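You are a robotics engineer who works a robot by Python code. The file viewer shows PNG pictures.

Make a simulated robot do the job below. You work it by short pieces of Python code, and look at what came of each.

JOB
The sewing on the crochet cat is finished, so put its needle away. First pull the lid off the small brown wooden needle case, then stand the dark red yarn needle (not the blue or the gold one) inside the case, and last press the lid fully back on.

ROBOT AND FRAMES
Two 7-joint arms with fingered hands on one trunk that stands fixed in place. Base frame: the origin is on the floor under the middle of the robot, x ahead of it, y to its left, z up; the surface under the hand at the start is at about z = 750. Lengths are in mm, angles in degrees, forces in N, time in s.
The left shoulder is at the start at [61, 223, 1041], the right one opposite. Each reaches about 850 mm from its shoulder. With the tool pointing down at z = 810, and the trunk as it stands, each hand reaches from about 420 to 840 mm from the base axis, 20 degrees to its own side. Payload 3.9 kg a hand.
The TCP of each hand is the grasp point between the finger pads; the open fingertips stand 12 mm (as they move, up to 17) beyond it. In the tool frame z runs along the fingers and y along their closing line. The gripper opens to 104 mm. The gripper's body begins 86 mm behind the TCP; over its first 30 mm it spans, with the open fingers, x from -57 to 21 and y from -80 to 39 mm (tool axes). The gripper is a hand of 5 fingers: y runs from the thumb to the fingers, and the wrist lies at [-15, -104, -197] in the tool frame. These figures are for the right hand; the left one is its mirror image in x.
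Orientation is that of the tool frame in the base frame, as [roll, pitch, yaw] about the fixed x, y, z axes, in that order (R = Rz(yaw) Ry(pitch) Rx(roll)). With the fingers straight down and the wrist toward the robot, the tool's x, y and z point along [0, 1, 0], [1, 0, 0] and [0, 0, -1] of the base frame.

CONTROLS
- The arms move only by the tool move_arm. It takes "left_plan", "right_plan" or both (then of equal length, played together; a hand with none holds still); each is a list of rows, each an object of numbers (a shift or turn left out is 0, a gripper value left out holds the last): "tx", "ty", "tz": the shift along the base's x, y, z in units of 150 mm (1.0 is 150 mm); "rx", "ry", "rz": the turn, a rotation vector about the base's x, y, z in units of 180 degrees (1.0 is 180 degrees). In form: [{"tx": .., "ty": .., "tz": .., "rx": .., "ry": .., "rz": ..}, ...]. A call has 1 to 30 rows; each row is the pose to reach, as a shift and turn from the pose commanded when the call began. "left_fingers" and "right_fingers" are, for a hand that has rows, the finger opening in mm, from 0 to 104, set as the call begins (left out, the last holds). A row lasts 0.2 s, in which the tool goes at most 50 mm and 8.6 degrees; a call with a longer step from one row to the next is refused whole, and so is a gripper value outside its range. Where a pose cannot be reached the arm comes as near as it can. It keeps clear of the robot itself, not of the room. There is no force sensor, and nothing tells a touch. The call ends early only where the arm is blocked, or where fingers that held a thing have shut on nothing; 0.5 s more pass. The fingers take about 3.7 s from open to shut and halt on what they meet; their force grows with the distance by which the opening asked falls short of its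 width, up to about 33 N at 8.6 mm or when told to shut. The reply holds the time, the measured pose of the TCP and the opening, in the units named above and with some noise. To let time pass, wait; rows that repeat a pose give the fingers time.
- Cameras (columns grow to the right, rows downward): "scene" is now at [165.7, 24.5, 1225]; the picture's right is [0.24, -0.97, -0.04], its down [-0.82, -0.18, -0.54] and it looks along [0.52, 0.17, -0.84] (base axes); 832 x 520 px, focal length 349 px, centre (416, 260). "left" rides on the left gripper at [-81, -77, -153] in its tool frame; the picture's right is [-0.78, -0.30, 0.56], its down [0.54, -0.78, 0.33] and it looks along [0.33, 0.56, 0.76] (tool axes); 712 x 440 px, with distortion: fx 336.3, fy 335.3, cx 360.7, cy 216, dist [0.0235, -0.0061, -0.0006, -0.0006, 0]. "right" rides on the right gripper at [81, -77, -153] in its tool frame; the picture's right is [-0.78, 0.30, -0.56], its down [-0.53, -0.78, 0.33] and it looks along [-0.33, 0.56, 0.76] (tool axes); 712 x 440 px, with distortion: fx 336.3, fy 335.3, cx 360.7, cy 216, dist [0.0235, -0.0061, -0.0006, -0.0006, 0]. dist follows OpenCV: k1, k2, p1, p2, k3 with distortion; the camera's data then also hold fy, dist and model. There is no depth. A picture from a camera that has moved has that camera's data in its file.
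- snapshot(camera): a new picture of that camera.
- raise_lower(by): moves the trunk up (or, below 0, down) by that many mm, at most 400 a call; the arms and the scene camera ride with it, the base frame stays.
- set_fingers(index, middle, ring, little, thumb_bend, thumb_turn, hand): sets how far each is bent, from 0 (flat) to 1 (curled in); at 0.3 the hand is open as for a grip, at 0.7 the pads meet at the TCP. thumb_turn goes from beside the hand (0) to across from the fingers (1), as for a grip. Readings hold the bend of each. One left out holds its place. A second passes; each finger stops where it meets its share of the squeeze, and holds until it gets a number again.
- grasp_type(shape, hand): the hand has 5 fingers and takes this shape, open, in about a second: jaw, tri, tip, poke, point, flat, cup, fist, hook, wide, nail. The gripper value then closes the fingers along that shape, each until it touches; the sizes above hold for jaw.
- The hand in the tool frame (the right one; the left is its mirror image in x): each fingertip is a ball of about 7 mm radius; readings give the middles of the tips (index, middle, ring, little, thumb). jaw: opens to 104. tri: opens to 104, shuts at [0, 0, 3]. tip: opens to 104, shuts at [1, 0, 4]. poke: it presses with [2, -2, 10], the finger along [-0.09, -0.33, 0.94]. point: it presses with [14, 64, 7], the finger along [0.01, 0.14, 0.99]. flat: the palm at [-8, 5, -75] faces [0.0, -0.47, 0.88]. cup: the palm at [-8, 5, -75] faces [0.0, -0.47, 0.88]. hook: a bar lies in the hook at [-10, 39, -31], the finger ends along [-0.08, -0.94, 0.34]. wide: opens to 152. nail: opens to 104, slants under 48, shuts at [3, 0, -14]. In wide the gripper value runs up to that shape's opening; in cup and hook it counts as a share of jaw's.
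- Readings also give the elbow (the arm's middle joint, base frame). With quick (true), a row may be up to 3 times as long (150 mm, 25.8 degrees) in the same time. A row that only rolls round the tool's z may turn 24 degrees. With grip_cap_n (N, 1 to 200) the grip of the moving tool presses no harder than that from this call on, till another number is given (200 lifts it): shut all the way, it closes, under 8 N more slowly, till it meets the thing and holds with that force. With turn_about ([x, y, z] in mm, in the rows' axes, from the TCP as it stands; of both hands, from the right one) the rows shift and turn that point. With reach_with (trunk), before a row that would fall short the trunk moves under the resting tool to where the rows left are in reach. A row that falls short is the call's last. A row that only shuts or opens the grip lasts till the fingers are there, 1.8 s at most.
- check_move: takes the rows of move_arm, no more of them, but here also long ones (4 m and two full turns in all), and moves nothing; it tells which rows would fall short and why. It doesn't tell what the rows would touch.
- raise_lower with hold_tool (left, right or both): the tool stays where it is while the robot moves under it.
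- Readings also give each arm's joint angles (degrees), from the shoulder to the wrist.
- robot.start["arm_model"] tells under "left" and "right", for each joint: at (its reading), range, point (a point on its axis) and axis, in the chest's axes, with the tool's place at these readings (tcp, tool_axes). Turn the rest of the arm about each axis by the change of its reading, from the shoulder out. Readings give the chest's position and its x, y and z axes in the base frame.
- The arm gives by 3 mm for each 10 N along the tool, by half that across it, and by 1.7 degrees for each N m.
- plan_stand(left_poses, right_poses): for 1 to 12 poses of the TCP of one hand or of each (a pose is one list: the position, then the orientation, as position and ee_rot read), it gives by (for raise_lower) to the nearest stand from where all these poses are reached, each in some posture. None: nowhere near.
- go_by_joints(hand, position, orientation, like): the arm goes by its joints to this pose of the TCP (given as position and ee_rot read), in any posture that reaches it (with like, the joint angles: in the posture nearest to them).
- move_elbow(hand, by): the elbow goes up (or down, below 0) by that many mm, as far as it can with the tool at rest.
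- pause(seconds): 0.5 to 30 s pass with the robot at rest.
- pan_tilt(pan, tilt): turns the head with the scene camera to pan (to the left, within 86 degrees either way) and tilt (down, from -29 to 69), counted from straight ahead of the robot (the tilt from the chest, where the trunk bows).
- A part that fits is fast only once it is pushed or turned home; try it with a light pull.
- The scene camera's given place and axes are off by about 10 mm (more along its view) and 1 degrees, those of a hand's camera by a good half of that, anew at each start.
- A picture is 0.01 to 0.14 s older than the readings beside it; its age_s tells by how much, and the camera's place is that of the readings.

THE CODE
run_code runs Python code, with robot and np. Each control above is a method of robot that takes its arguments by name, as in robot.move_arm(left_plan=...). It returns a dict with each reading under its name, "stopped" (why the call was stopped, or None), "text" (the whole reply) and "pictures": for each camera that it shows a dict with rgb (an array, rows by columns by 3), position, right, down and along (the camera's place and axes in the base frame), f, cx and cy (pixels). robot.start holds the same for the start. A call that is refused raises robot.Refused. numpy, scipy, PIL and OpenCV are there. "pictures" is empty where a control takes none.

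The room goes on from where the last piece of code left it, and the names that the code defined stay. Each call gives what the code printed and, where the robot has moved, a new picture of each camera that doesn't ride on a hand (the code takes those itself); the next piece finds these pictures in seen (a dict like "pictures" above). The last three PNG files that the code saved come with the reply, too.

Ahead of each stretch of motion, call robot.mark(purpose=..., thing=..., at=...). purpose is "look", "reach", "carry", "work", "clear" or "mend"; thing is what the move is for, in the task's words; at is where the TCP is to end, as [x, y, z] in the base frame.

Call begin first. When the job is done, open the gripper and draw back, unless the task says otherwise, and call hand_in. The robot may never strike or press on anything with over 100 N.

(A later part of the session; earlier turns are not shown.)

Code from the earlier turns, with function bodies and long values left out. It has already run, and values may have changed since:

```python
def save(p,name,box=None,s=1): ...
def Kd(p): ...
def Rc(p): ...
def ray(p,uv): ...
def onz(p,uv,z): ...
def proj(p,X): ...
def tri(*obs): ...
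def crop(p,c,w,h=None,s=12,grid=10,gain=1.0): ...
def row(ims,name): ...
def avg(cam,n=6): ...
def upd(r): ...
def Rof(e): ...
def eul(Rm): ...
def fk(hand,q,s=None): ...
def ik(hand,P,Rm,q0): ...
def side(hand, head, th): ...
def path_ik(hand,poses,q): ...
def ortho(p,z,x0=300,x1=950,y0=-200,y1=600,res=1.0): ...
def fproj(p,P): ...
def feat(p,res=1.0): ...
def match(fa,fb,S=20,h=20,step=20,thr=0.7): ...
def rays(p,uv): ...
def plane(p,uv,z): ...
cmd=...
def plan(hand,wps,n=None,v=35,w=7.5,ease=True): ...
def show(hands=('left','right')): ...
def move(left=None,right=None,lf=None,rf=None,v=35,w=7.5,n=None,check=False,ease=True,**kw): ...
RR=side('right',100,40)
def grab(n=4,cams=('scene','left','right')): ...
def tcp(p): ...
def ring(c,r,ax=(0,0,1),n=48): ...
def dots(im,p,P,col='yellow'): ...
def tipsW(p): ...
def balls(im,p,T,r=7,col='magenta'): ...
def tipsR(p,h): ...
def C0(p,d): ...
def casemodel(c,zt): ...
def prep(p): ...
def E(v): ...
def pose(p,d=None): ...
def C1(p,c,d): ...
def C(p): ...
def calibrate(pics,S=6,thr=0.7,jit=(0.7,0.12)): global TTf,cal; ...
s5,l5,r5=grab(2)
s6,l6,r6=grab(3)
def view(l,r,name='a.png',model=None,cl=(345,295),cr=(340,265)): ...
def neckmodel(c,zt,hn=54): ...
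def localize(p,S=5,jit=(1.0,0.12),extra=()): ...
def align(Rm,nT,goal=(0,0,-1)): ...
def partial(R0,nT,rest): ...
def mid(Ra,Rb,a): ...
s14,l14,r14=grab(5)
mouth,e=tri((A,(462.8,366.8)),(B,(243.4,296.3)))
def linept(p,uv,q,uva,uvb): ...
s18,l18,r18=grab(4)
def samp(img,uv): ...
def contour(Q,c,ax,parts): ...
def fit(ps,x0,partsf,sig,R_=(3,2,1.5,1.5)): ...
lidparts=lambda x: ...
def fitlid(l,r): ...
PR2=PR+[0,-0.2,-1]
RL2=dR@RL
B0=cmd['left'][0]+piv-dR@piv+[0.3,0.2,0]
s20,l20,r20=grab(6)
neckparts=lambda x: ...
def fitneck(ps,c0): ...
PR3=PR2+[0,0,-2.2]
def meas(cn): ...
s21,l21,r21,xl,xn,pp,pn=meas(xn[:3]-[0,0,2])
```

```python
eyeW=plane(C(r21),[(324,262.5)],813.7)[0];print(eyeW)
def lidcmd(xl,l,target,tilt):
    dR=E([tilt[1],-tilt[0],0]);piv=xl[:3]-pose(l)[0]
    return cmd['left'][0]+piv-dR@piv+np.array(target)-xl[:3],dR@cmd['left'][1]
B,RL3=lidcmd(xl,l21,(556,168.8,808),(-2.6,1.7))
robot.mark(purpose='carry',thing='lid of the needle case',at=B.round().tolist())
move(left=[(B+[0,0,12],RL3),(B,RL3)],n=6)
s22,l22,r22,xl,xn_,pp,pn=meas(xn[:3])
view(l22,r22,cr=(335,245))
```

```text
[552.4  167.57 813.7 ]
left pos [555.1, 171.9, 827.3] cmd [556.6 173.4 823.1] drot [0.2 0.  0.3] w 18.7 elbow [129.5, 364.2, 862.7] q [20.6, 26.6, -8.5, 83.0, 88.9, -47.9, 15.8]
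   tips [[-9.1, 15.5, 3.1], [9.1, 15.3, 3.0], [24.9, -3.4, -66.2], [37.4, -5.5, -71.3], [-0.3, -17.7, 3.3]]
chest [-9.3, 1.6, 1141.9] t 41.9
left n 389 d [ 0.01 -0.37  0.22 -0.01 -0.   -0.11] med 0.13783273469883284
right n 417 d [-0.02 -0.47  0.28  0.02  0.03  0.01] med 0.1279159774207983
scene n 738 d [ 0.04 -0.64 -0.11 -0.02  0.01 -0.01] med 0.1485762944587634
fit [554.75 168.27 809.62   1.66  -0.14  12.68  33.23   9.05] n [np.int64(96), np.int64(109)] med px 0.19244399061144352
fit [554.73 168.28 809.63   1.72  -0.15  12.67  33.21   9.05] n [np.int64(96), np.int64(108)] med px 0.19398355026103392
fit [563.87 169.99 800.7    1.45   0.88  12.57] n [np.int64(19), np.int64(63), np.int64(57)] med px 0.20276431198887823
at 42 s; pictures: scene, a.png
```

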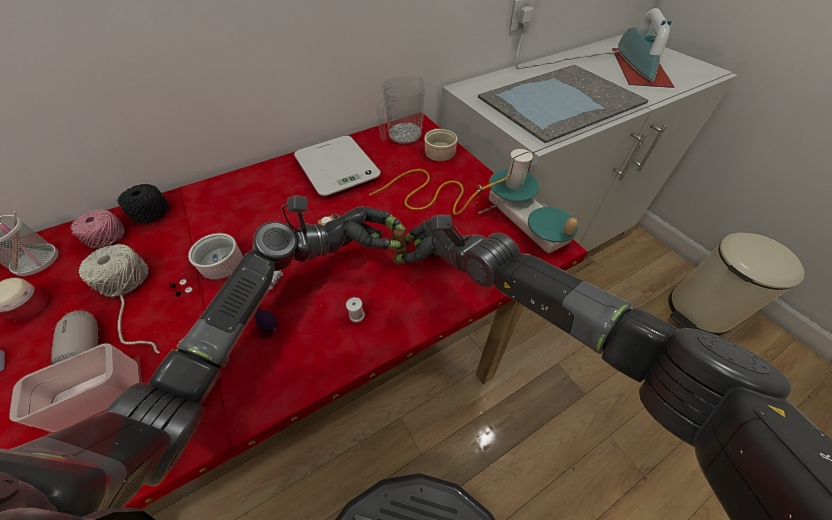

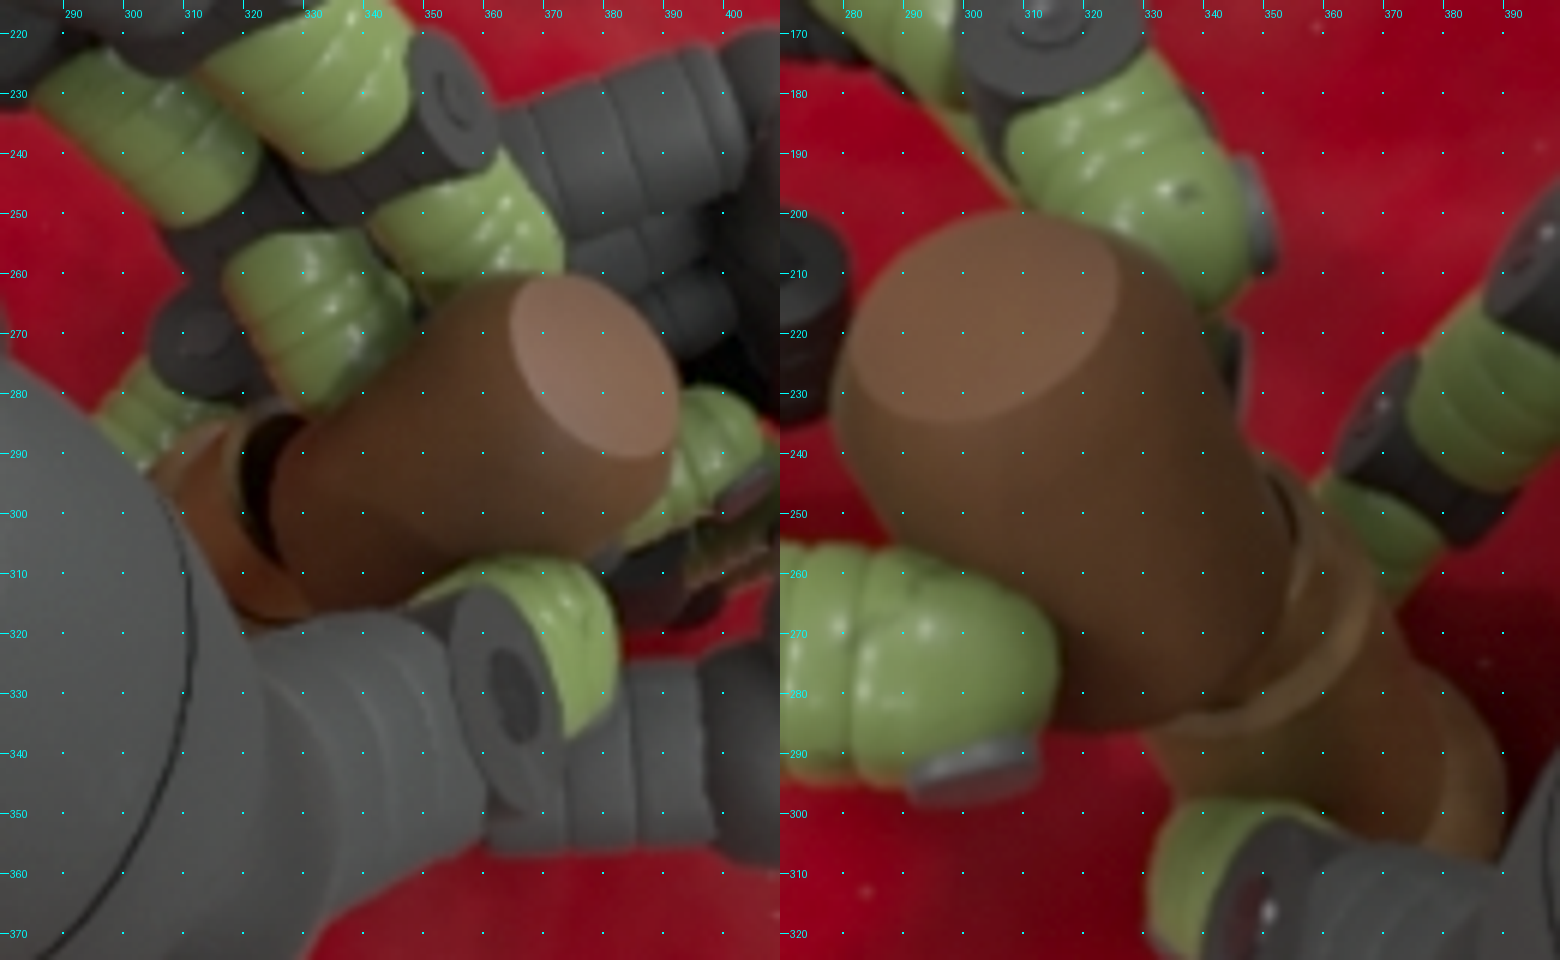

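```python
B,RL4=lidcmd(xl,l22,(563.5,169.8,805.5),(1.3,0))
move(left=[(cmd['left'][0]+[2,0.3,-3.5],RL4),(B,RL4)],n=5)
s23,l23,r23,xl,xn_,pp,pn=meas(xn[:3])
view(l23,r23,cr=(335,245))
```

```text
left pos [564.6, 173.9, 822.1] cmd [565. 175. 819.] drot [-0.2  0.1  0.1] w 18.7 elbow [140.2, 360.1, 865.3] q [21.9, 25.3, -8.0, 79.7, 90.6, -48.3, 11.9]
   tips [[-9.1, 15.5, 3.1], [9.1, 15.3, 3.0], [24.9, -3.4, -66.2], [37.4, -5.5, -71.3], [-0.3, -17.7, 3.3]]
chest [-9.2, 1.5, 1141.9] t 43.2
left n 364 d [ 0.19 -0.62  1.06 -0.04  0.06 -0.04] med 0.13963731483426045
right n 386 d [ 0.16 -0.45  0.2   0.02  0.03  0.01] med 0.12987529840764722
scene n 715 d [-0.06 -0.65 -0.17 -0.02  0.01 -0.01] med 0.14709697702706137
fit [563.65 169.57 805.2    0.92   0.13  12.61  33.67   9.05] n [np.int64(89), np.int64(106)] med px 0.19480739268764208
fit [563.57 169.43 805.48   1.05   0.35  12.59  33.38   9.06] n [np.int64(92), np.int64(107)] med px 0.17326268512132317
fit [564.05 170.31 800.23   2.88   3.14  12.52] n [np.int64(11), np.int64(59), np.int64(59)] med px 0.2100012217779077
at 43 s; pictures: scene, a.png
```

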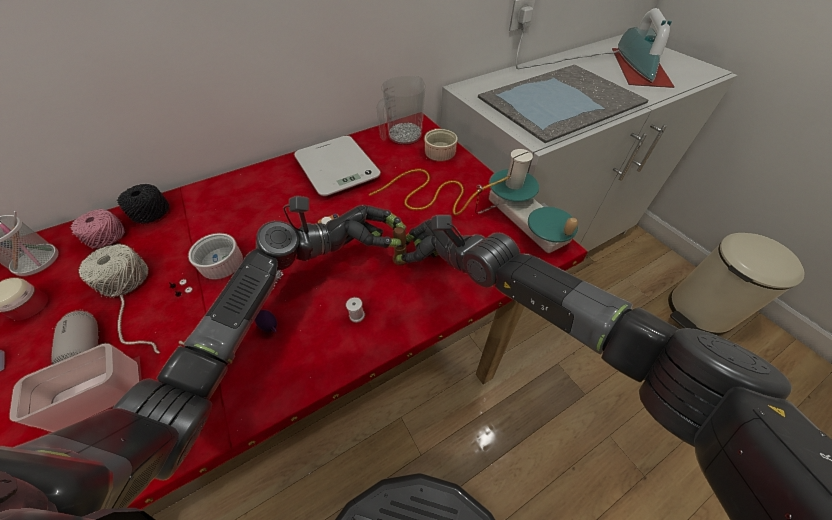

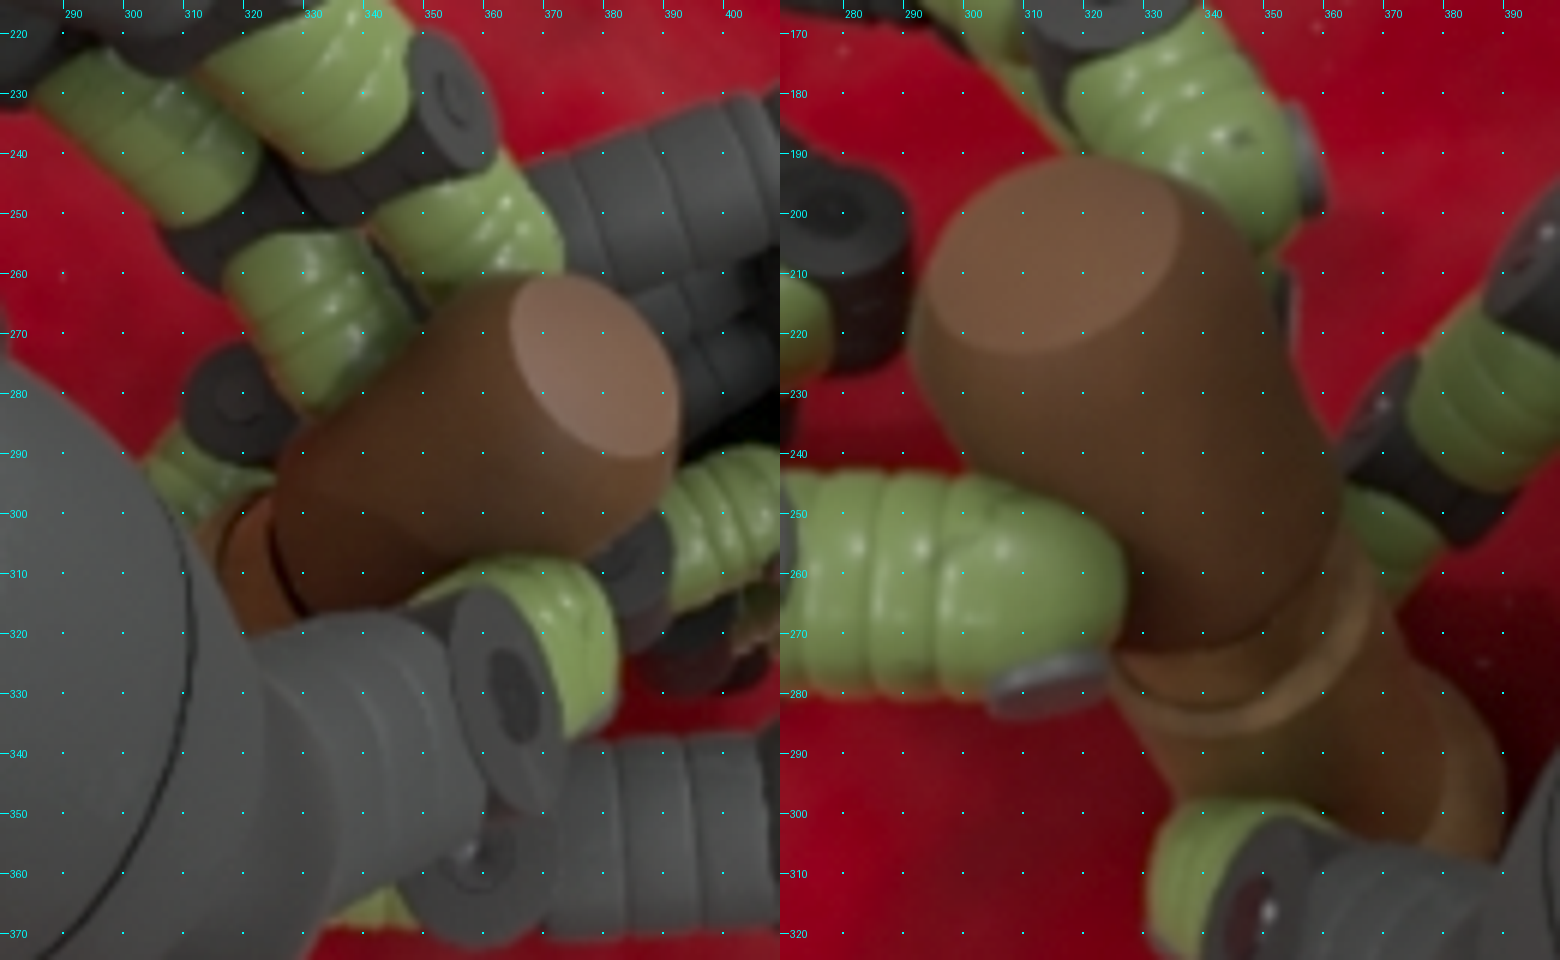

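```python
B,RL5=lidcmd(xl,l23,(563.6,169.7,798),(0.6,0))
robot.mark(purpose='work',thing='lid of the needle case',at=(B-[0,0,7]).round().tolist())
move(left=[(B+[0,0,5.5],RL5),(B,RL5)],n=4)
s24,l24,r24,xl,xn_,pp,pn=meas(xn[:3]);print('top',xl[2]+xl[6])
view(l24,r24,cr=(335,255))
```

```text
left pos [563.2, 174.2, 814.5] cmd [564.9 175.2 811.5] drot [-0.2  0.1  0.1] w 18.7 elbow [140.0, 356.0, 858.8] q [21.5, 24.6, -7.5, 78.5, 91.6, -48.2, 8.8]
   tips [[-9.1, 15.5, 3.1], [8.0, 14.0, 2.9], [24.9, -3.4, -66.2], [37.4, -5.5, -71.3], [-0.3, -17.7, 3.3]]
chest [-9.3, 1.5, 1141.9] t 44.6
left n 365 d [ 0.26 -0.34  0.71  0.02 -0.09 -0.04] med 0.13013729638673155
right n 446 d [-0.02 -0.45  0.24  0.02  0.03  0.01] med 0.12806530671548444
scene n 758 d [-0.01 -0.66 -0.11 -0.02  0.01 -0.01] med 0.13820533994942252
fit [563.42 170.14 795.82  -0.24  -0.06  12.59  35.22   9.07] n [np.int64(95), np.int64(111)] med px 0.18947242711605083
fit [563.38 170.1  795.92  -0.17  -0.    12.6   35.12   9.07] n [np.int64(94), np.int64(112)] med px 0.1770067784030267
fit [564.34 171.47 802.23   3.33   5.23  12.51] n [np.int64(31), np.int64(55), np.int64(55)] med px 0.3016711746764866
top 831.0420498070253
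at 45 s; pictures: scene, a.png
```

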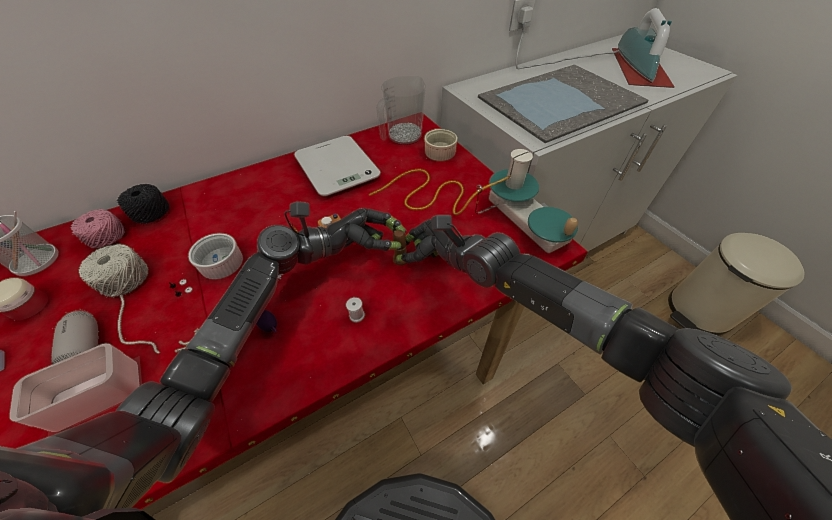

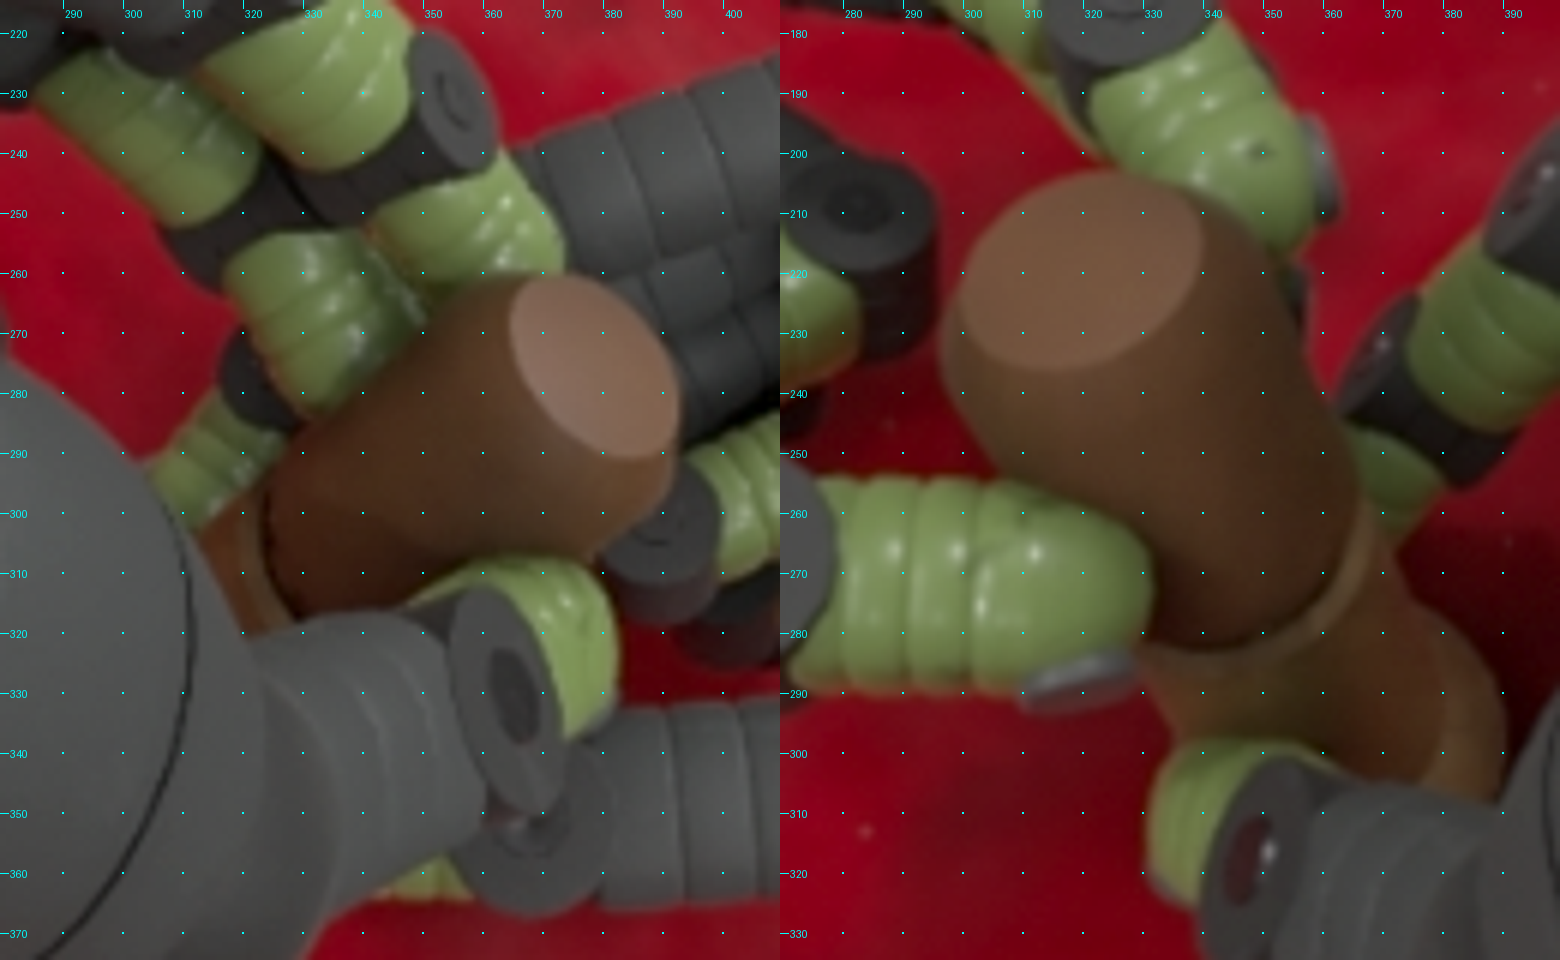

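```python
B1=B.copy()
move(left=[(B1-[0,0,8],RL5)],n=4)
s25,l25,r25,xl,xn_,pp,pn=meas(xn[:3]);print('top',xl[2]+xl[6],pose(l25)[0],pose(l24)[0])
view(l25,r25,cr=(335,255))
```

```text
left pos [563.5, 176.4, 810.4] cmd [564.9 175.2 803.5] drot [-0.2 -0.2 -0.1] w 18.7 elbow [139.2, 355.8, 858.7] q [21.6, 24.1, -7.1, 77.1, 92.5, -48.4, 7.1]
   tips [[-9.4, 16.0, 3.7], [9.2, 14.9, 2.7], [24.9, -3.4, -66.2], [37.4, -5.5, -71.3], [-1.9, -18.4, 2.9]]
chest [-10.0, 1.3, 1142.0] t 45.7
left n 111 d [ 0.74 -0.55  2.14 -0.04 -0.02 -0.02] med 0.12705375571201216
right n 480 d [-0.06 -0.5   0.16  0.03  0.01 -0.  ] med 0.12829175247041746
scene n 821 d [ 0.07 -0.82 -0.14 -0.03  0.01 -0.01] med 0.1439979557215736
fit [564.05 170.46 794.68   1.2    0.83  12.68  33.63   9.07] n [np.int64(94), np.int64(107)] med px 0.18946649340702248
fit [564.06 170.45 794.77   1.18   0.83  12.7   33.53   9.06] n [np.int64(95), np.int64(107)] med px 0.17090309617112634
fit [564.27 171.19 802.61   2.98   4.46  12.58] n [np.int64(21), np.int64(50), np.int64(57)] med px 0.28348133605192855
top 828.3035739517331 [565.02 175.06 810.13] [564.36 174.15 814.06]
at 46 s; pictures: scene, a.png
```

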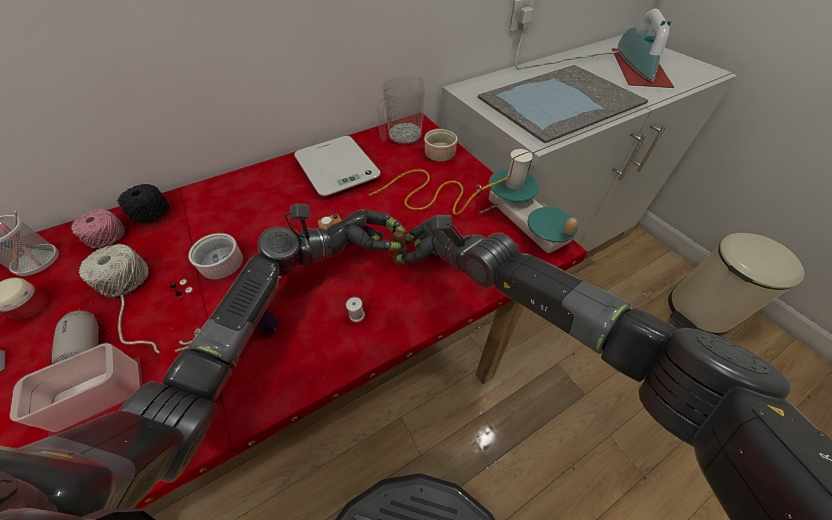

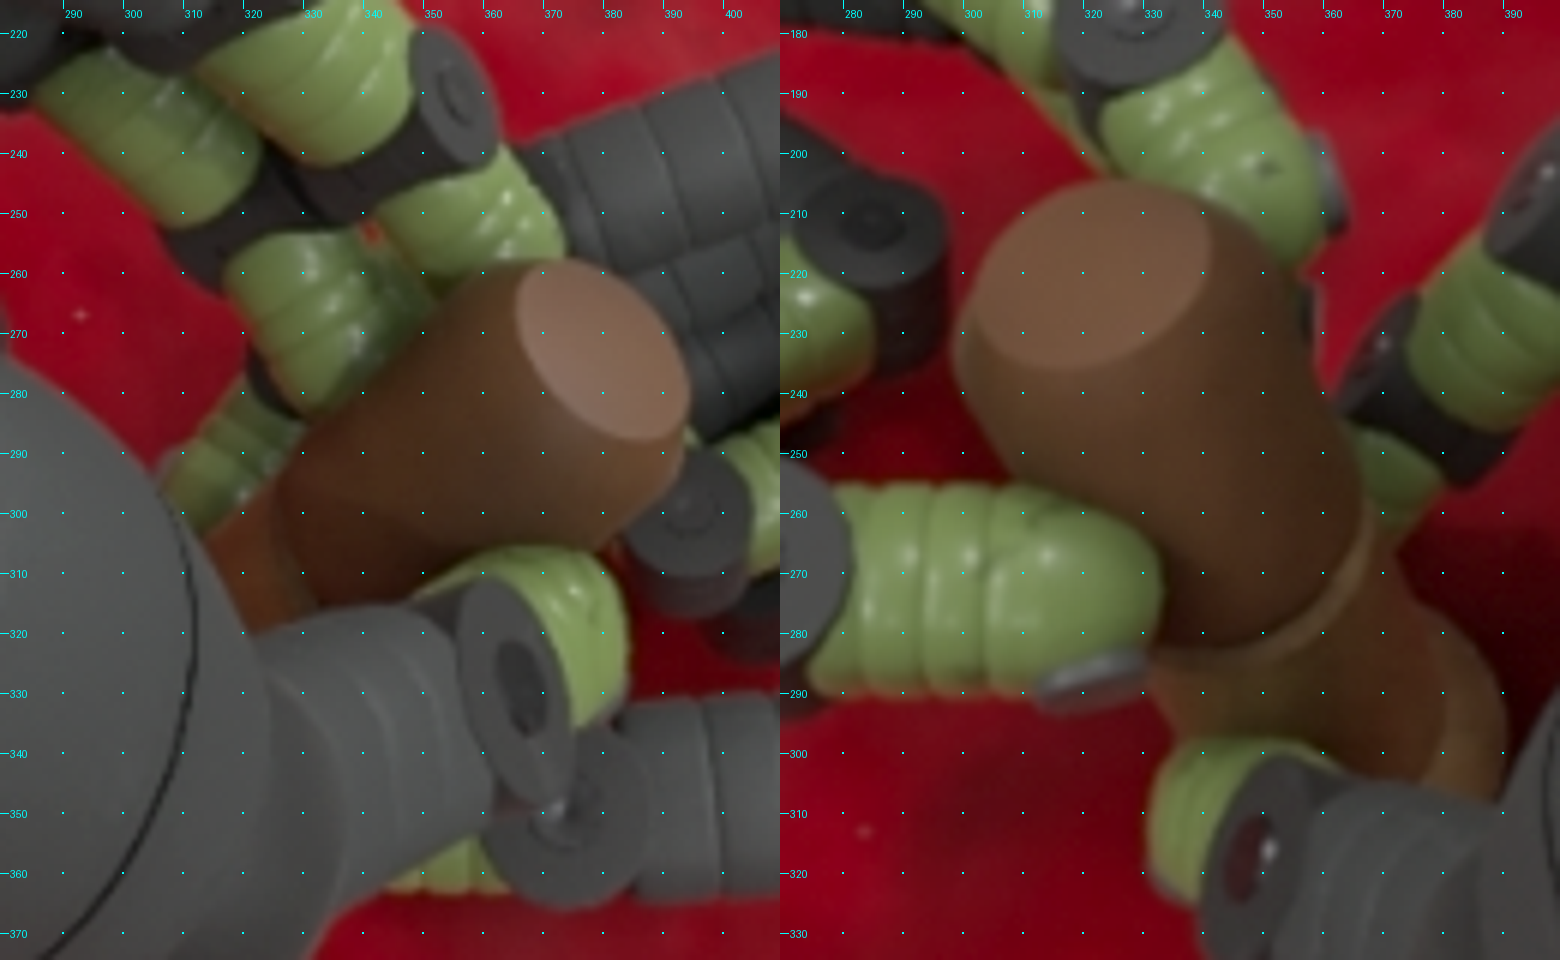

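```python
r25b=grab(8,('right',))[0];prep(r25b);r25b['d']=r25['d']
row([crop(r6,(358,275),44,s=14,gain=1.9),crop(r25b,(353,275),44,s=14,gain=1.9),crop(r24,(353,275),44,s=14,gain=1.9)],'a.png')
import matplotlib
```

```text
Traceback (most recent call last):
  File "code48", line 4, in <module>
    import matplotlib
ModuleNotFoundError: No module named 'matplotlib'
at 46 s; pictures: a.png
```

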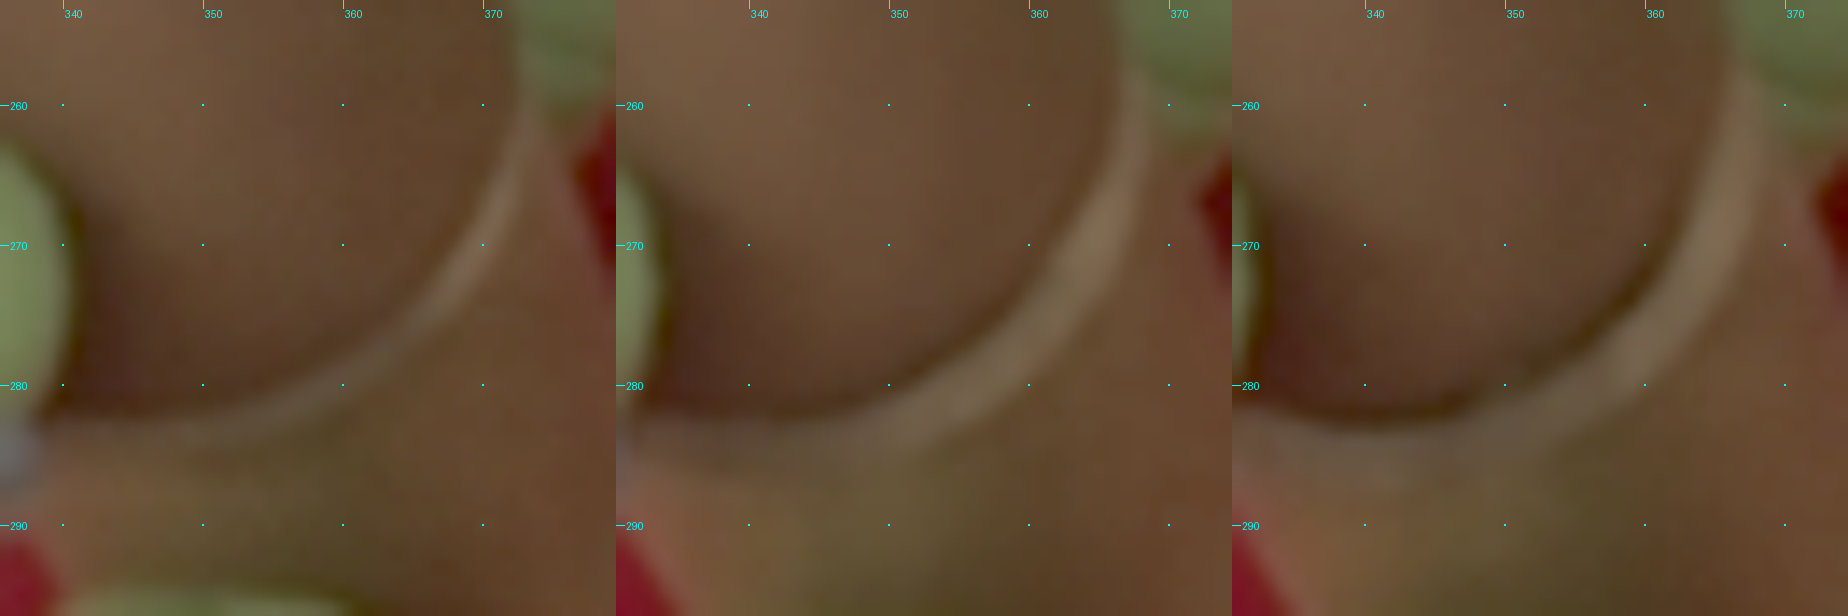

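```python
def seam(p,x):
    Q=C(p);ax=np.array([np.radians(x[3]),np.radians(x[4]),1]);ax/=np.linalg.norm(ax);top=x[:3]+ax*x[6]
    hs=np.arange(-31,-39,-.25);o=[]
    for h in hs:
        P,_=contour(Q,top,ax,[('c',h,12.5,-15,50)]);o.append(samp(Q['rgb'].astype(float),fproj(Q,P))[:,1].mean())
    o=np.array(o);g=np.gradient(o);print('rise',hs[g.argmax()],'peak',hs[o.argmax()],'fall',hs[g.argmin()],o.round().astype(int).tolist())
for l,r in ((l5,r5),(l6,r6),(l24,r24),(l25,r25)):
    if l is l5: localize(l5);localize(r5)
    x,_=fitlid(l,r);print(x[2]+x[6]);seam(r,x)
```

```text
left n 364 d [ 0.13 -0.45  0.33  0.02  0.03 -0.07] med 0.13207794963655317
right n 442 d [-0.32  0.31 -0.11  0.01  0.01 -0.05] med 0.13061037060845138
fit [566.69 169.21 794.32   0.33   0.26  12.66  33.28   9.09] n [np.int64(132), np.int64(127)] med px 0.13508576805305886
827.6081122255855
rise -33.5 peak -34.75 fall -36.0 [17, 17, 17, 16, 16, 16, 16, 17, 18, 20, 22, 24, 26, 28, 29, 29, 29, 29, 28, 27, 25, 24, 23, 22, 21, 20, 20, 20, 20, 20, 20, 20]
fit [566.64 169.39 794.51   0.29   0.34  12.69  33.16   9.09] n [np.int64(97), np.int64(110)] med px 0.11756524505737026
827.6764377013385
rise -33.5 peak -34.75 fall -36.0 [18, 18, 17, 17, 17, 17, 18, 19, 20, 22, 25, 27, 29, 30, 31, 32, 32, 31, 30, 29, 27, 26, 25, 24, 23, 23, 23, 23, 23, 23, 23, 23]
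fit [563.42 170.14 795.82  -0.24  -0.06  12.59  35.22   9.07] n [np.int64(95), np.int64(111)] med px 0.18947242711605083
831.0434561274158
rise -35.25 peak -37.75 fall -38.75 [20, 19, 19, 19, 18, 18, 17, 17, 16, 16, 16, 16, 16, 16, 17, 19, 22, 24, 27, 30, 32, 34, 36, 37, 37, 38, 38, 38, 38, 38, 37, 36]
fit [564.05 170.46 794.68   1.2    0.83  12.68  33.63   9.07] n [np.int64(94), np.int64(107)] med px 0.18946649340702248
828.3103149228642
rise -34.25 peak -36.25 fall -37.75 [19, 19, 19, 18, 18, 17, 17, 17, 18, 19, 21, 23, 26, 29, 32, 34, 36, 37, 38, 39, 39, 39, 39, 38, 37, 36, 34, 32, 30, 29, 27, 26]
at 46 s; pictures: none, as the robot has not moved
```

```python
robot.mark(purpose='work',thing='lid of the needle case',at=(B1-[0,0,11.5]).round().tolist())
move(left=[(B1+[-0.9,-1.2,-11.5],RL5)],n=3,lf=0,grip_cap_n=32)
s26,l26,r26=grab(5);localize(l26);localize(r26)
x,_=fitlid(l26,r26);print(x[2]+x[6],pose(l26)[0]);seam(r26,x)
view(l26,r26,cr=(335,255))
row([crop(r6,(358,275),44,s=14,gain=1.9),crop(r26,(353,275),44,s=14,gain=1.9),crop(r25b,(353,275),44,s=14,gain=1.9)],'b.png')
```

```text
left pos [563.4, 174.2, 809.0] cmd [564. 174. 800.] drot [-0.4 -0.4  0.1] w 17.5 elbow [140.2, 352.1, 859.2] q [21.3, 23.9, -7.0, 77.0, 92.7, -48.3, 6.5]
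   tips [[-6.1, 15.6, 4.4], [5.9, 15.2, 3.5], [24.9, -3.4, -66.2], [37.4, -5.5, -71.3], [-2.9, -16.6, 2.8]]
chest [-10.2, 1.3, 1142.0] t 46.6
left n 148 d [ 0.28  0.58  2.17  0.01 -0.03 -0.01] med 0.1423310340251689
right n 503 d [-0.   -0.49  0.27  0.01  0.02  0.01] med 0.1208059061422091
fit [563.78 170.02 794.24   1.76   0.01  12.7   33.16   9.08] n [np.int64(97), np.int64(109)] med px 0.11341023576191481
827.4011103857426 [564.02 174.72 808.02]
rise -33.5 peak -34.75 fall -36.0 [19, 19, 18, 18, 18, 18, 18, 19, 20, 22, 24, 26, 28, 29, 30, 31, 30, 30, 29, 28, 27, 26, 25, 24, 24, 24, 24, 24, 24, 24, 24, 24]
at 47 s; pictures: scene, a.png, b.png
```

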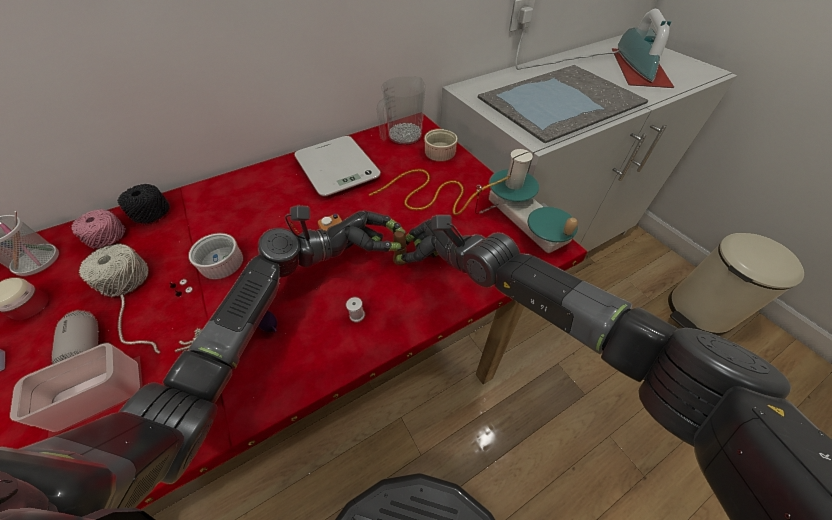

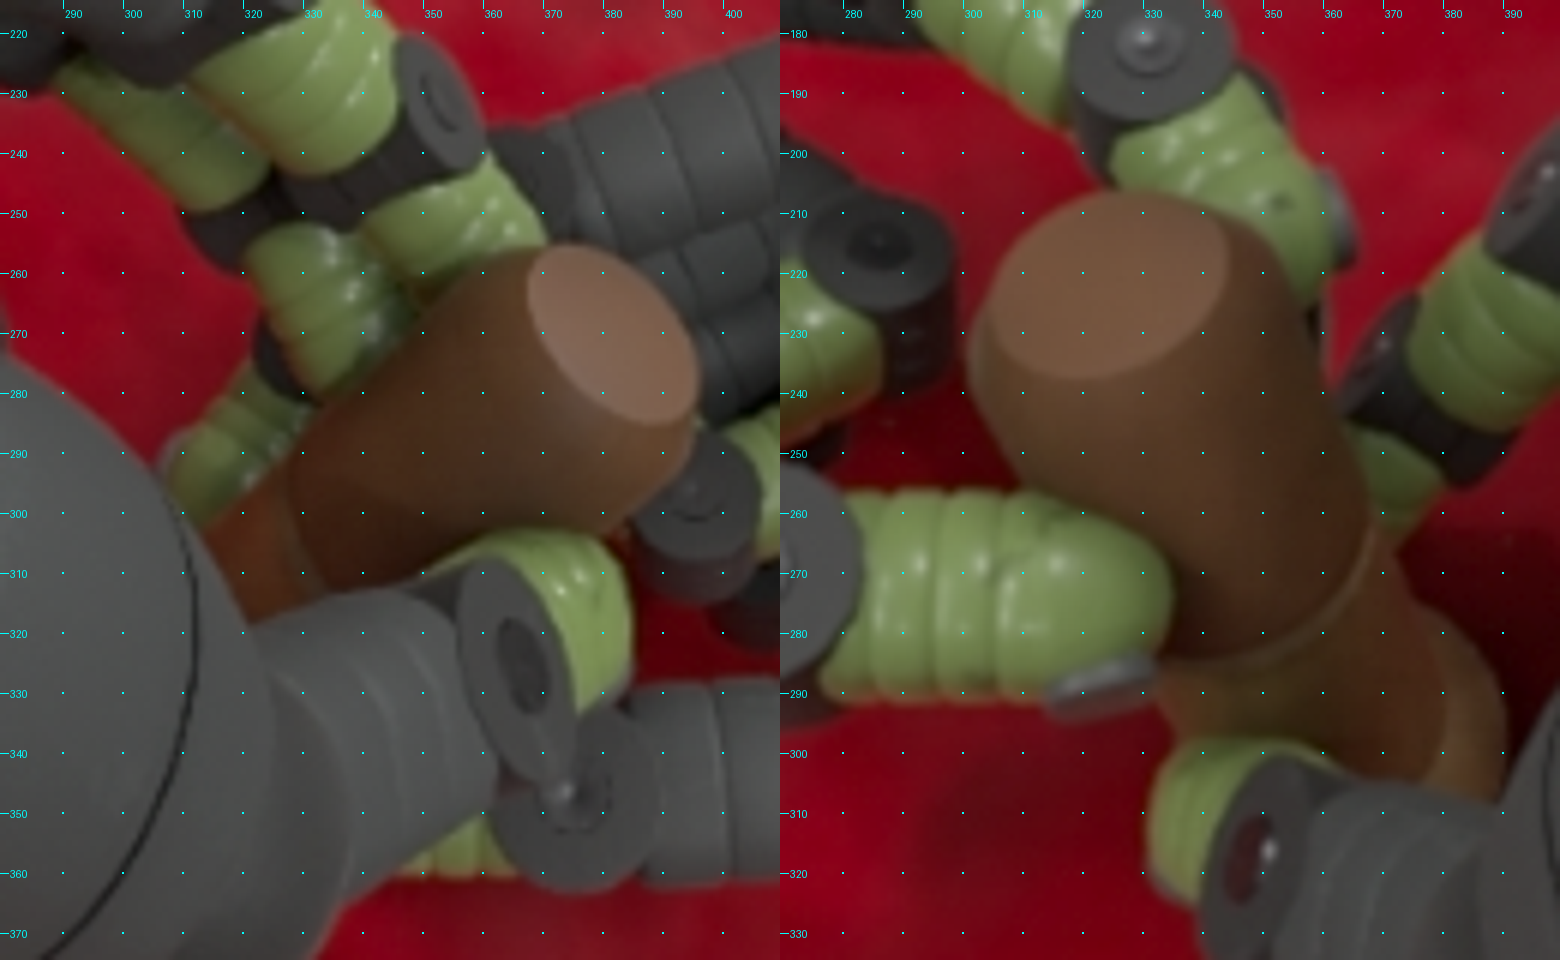

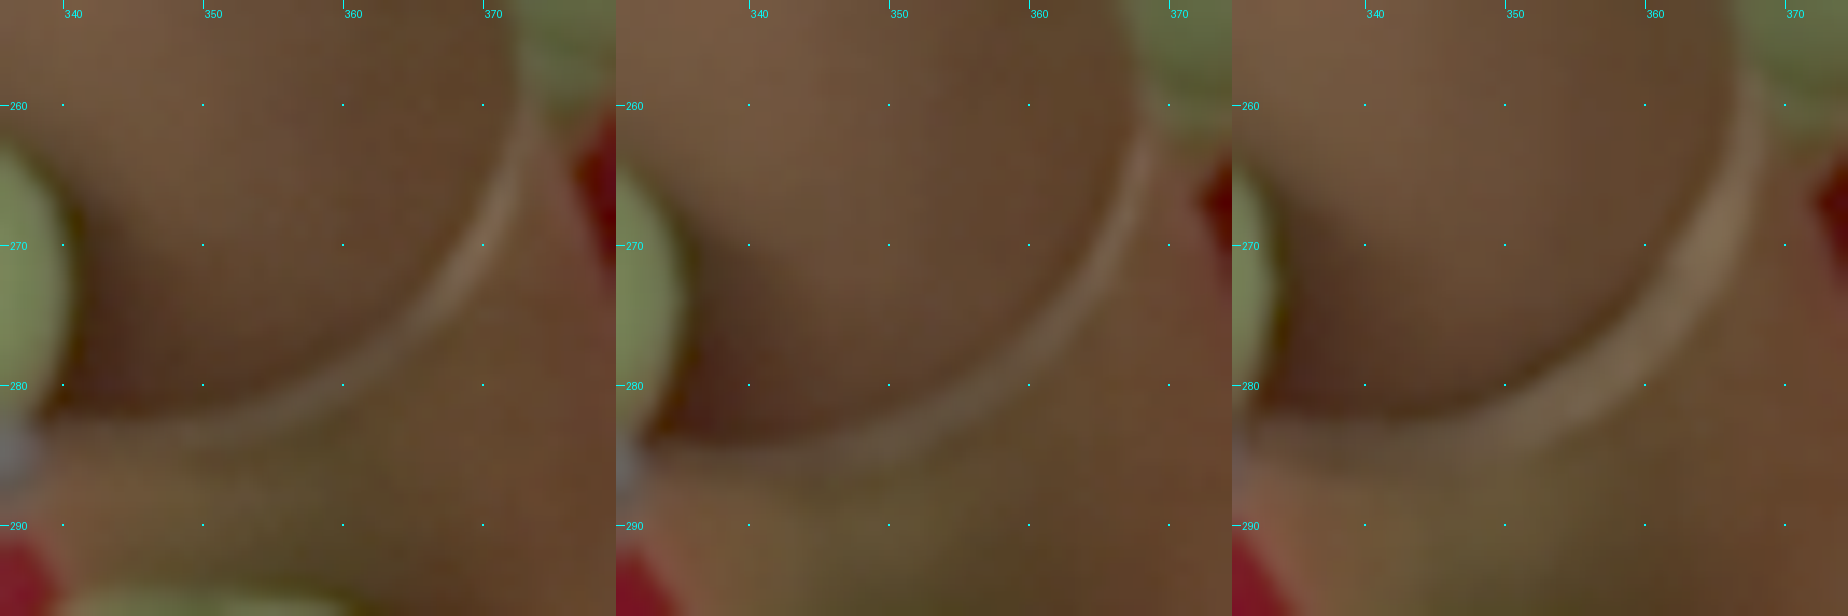

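```python
B2=cmd['left'][0].copy()
robot.mark(purpose='work',thing='lid of the needle case',at=(B2+[0,0,12]).round().tolist())
move(left=[(B2+[0,0.3,5],RL5)],right=[(PR3,RR)],rf=44,n=6)
move(left=[(B2+[0,0.5,12],RL5)],n=4)
s27,l27,r27=grab(5);localize(l27);localize(r27)
x,_=fitlid(l27,r27);print(x[2]+x[6],pose(l27)[0]);seam(r27,x)
view(l27,r27,cr=(335,255))
```

```text
left pos [564.1, 173.2, 810.4] cmd [564.  174.3 805. ] drot [-0.3 -0.3  0.1] w 17.6 elbow [139.5, 357.1, 856.9] q [21.3, 24.1, -7.2, 77.8, 92.2, -48.1, 7.5]
   tips [[-6.1, 15.6, 4.4], [12.3, 15.6, 3.2], [24.9, -3.4, -66.2], [37.4, -5.5, -71.3], [0.1, -16.9, 2.1]]
right pos [564.0, 168.1, 772.9] cmd [567.2 166.5 771.7] drot [-0.1  0.  -0. ] w 45.3 elbow [307.7, -241.8, 967.9] q [61.4, 6.5, -82.4, 60.4, -118.8, 18.3, -118.2]
   tips [[0.7, 28.3, 4.3], [-8.7, -4.1, -46.7], [-24.2, -7.1, -56.2], [-36.9, -8.5, -61.4], [-0.2, -30.4, 3.0]]
chest [-9.8, 1.4, 1141.9] t 48.9
left pos [562.3, 175.6, 814.8] cmd [564.  174.5 812. ] drot [ 0.  -0.  -0.1] w 16.3 elbow [136.2, 359.3, 861.7] q [21.3, 24.7, -7.4, 78.9, 91.5, -48.2, 9.2]
   tips [[-8.8, 13.3, 2.8], [4.9, 17.1, 4.1], [24.9, -3.4, -66.2], [37.4, -5.5, -71.3], [9.0, -16.3, 1.6]]
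chest [-9.2, 1.5, 1141.9] t 50.2
left n 364 d [ 0.01 -0.27  1.41 -0.06 -0.04  0.04] med 0.1347311103285591
right n 499 d [ 0.02 -0.4   0.17 -0.02  0.03  0.01] med 0.12387869923463768
fit [563.72 169.99 795.76  -4.1    0.    12.06  35.72   9.68] n [np.int64(7), np.int64(5)] med px 0.08394388282695275
831.4741670405064 [563.18 174.69 815.04]
rise -38.75 peak -38.75 fall -35.75 [5, 5, 6, 6, 6, 6, 6, 6, 6, 6, 6, 6, 6, 6, 6, 6, 6, 6, 6, 6, 6, 6, 6, 6, 6, 6, 7, 7, 7, 7, 8, 9]
at 53 s; pictures: scene, a.png
```

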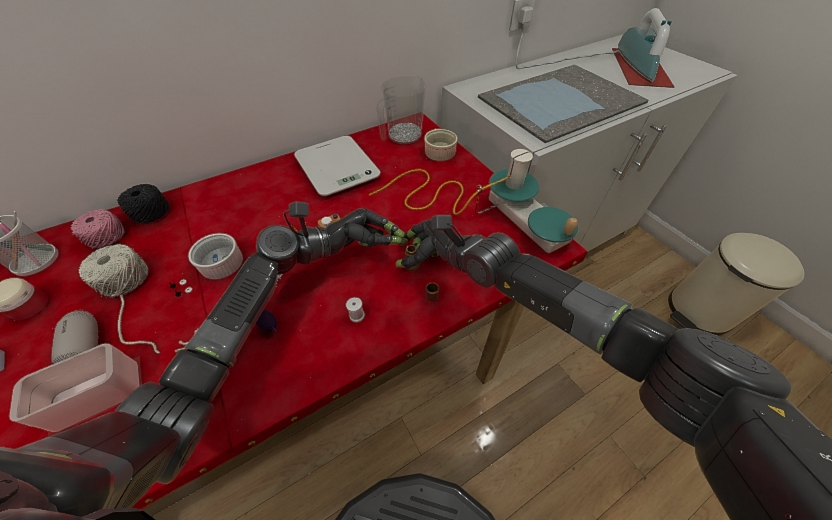

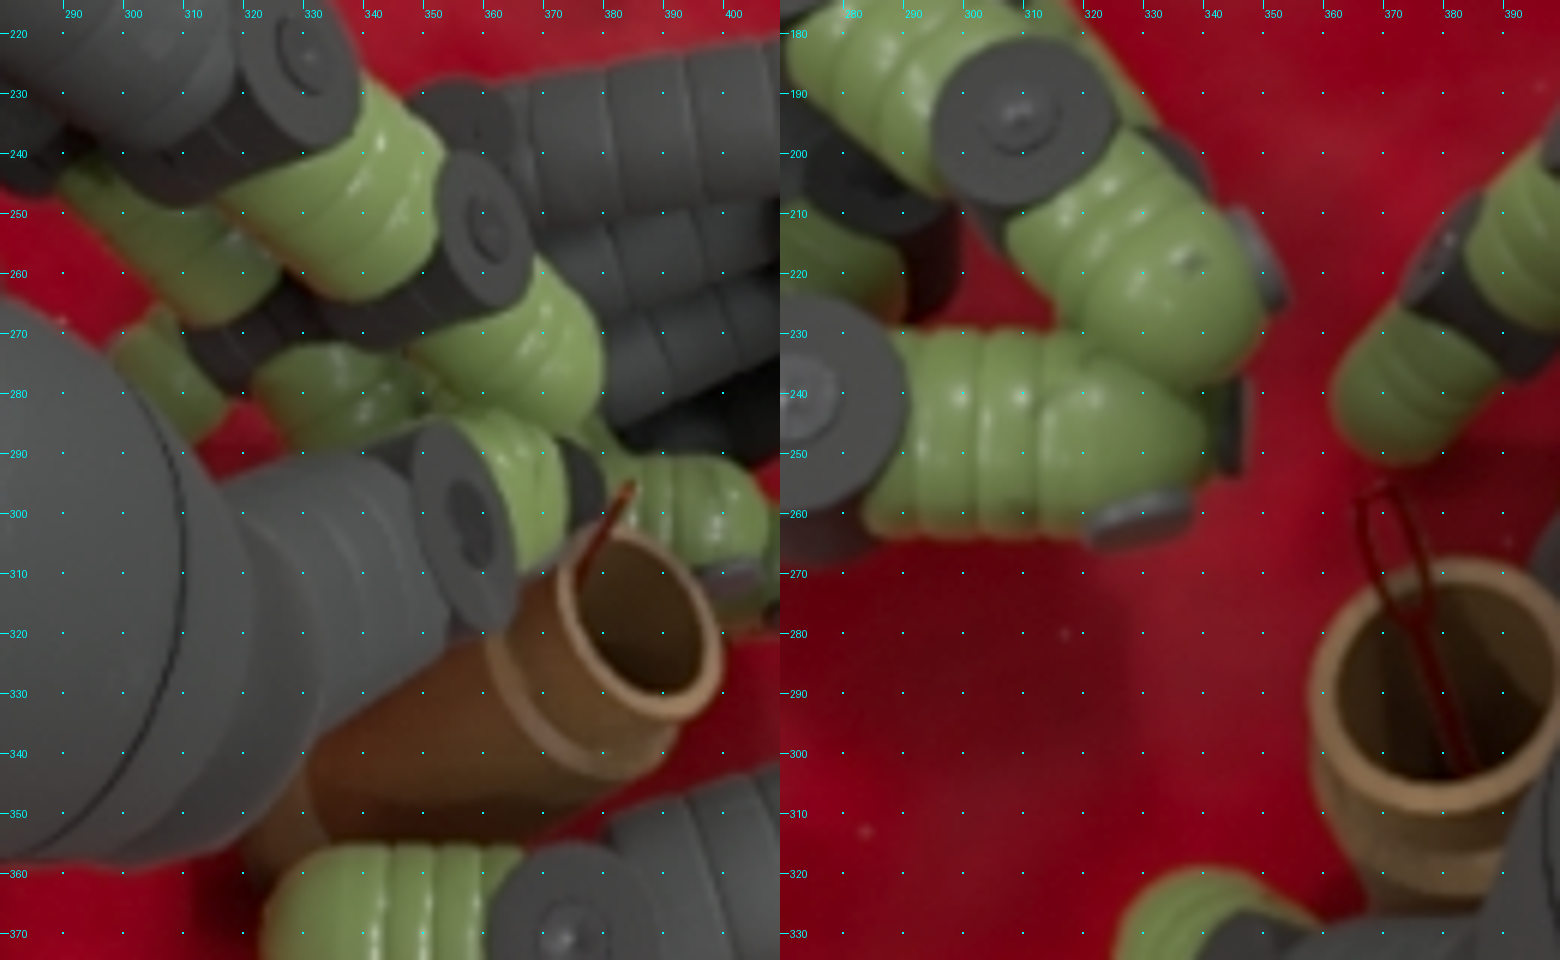

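```python
s28,l28,r28=grab(6);localize(l28);localize(r28);localize(s28,jit=(2,.2))
save(l28,'l.png',s=2);save(r28,'r.png',s=2)
crop(s28,(420,268),90,90,s=12,gain=1.5).save('a.png')
```

```text
left n 364 d [ 0.01 -0.28  1.39 -0.07 -0.05  0.04] med 0.13903523651211458
right n 501 d [-0.   -0.38  0.16 -0.02  0.02  0.01] med 0.12322891205707265
scene n 764 d [-0.1  -0.75 -0.09 -0.03  0.02 -0.01] med 0.14709523981593975
at 53 s; pictures: l.png, r.png, a.png
```

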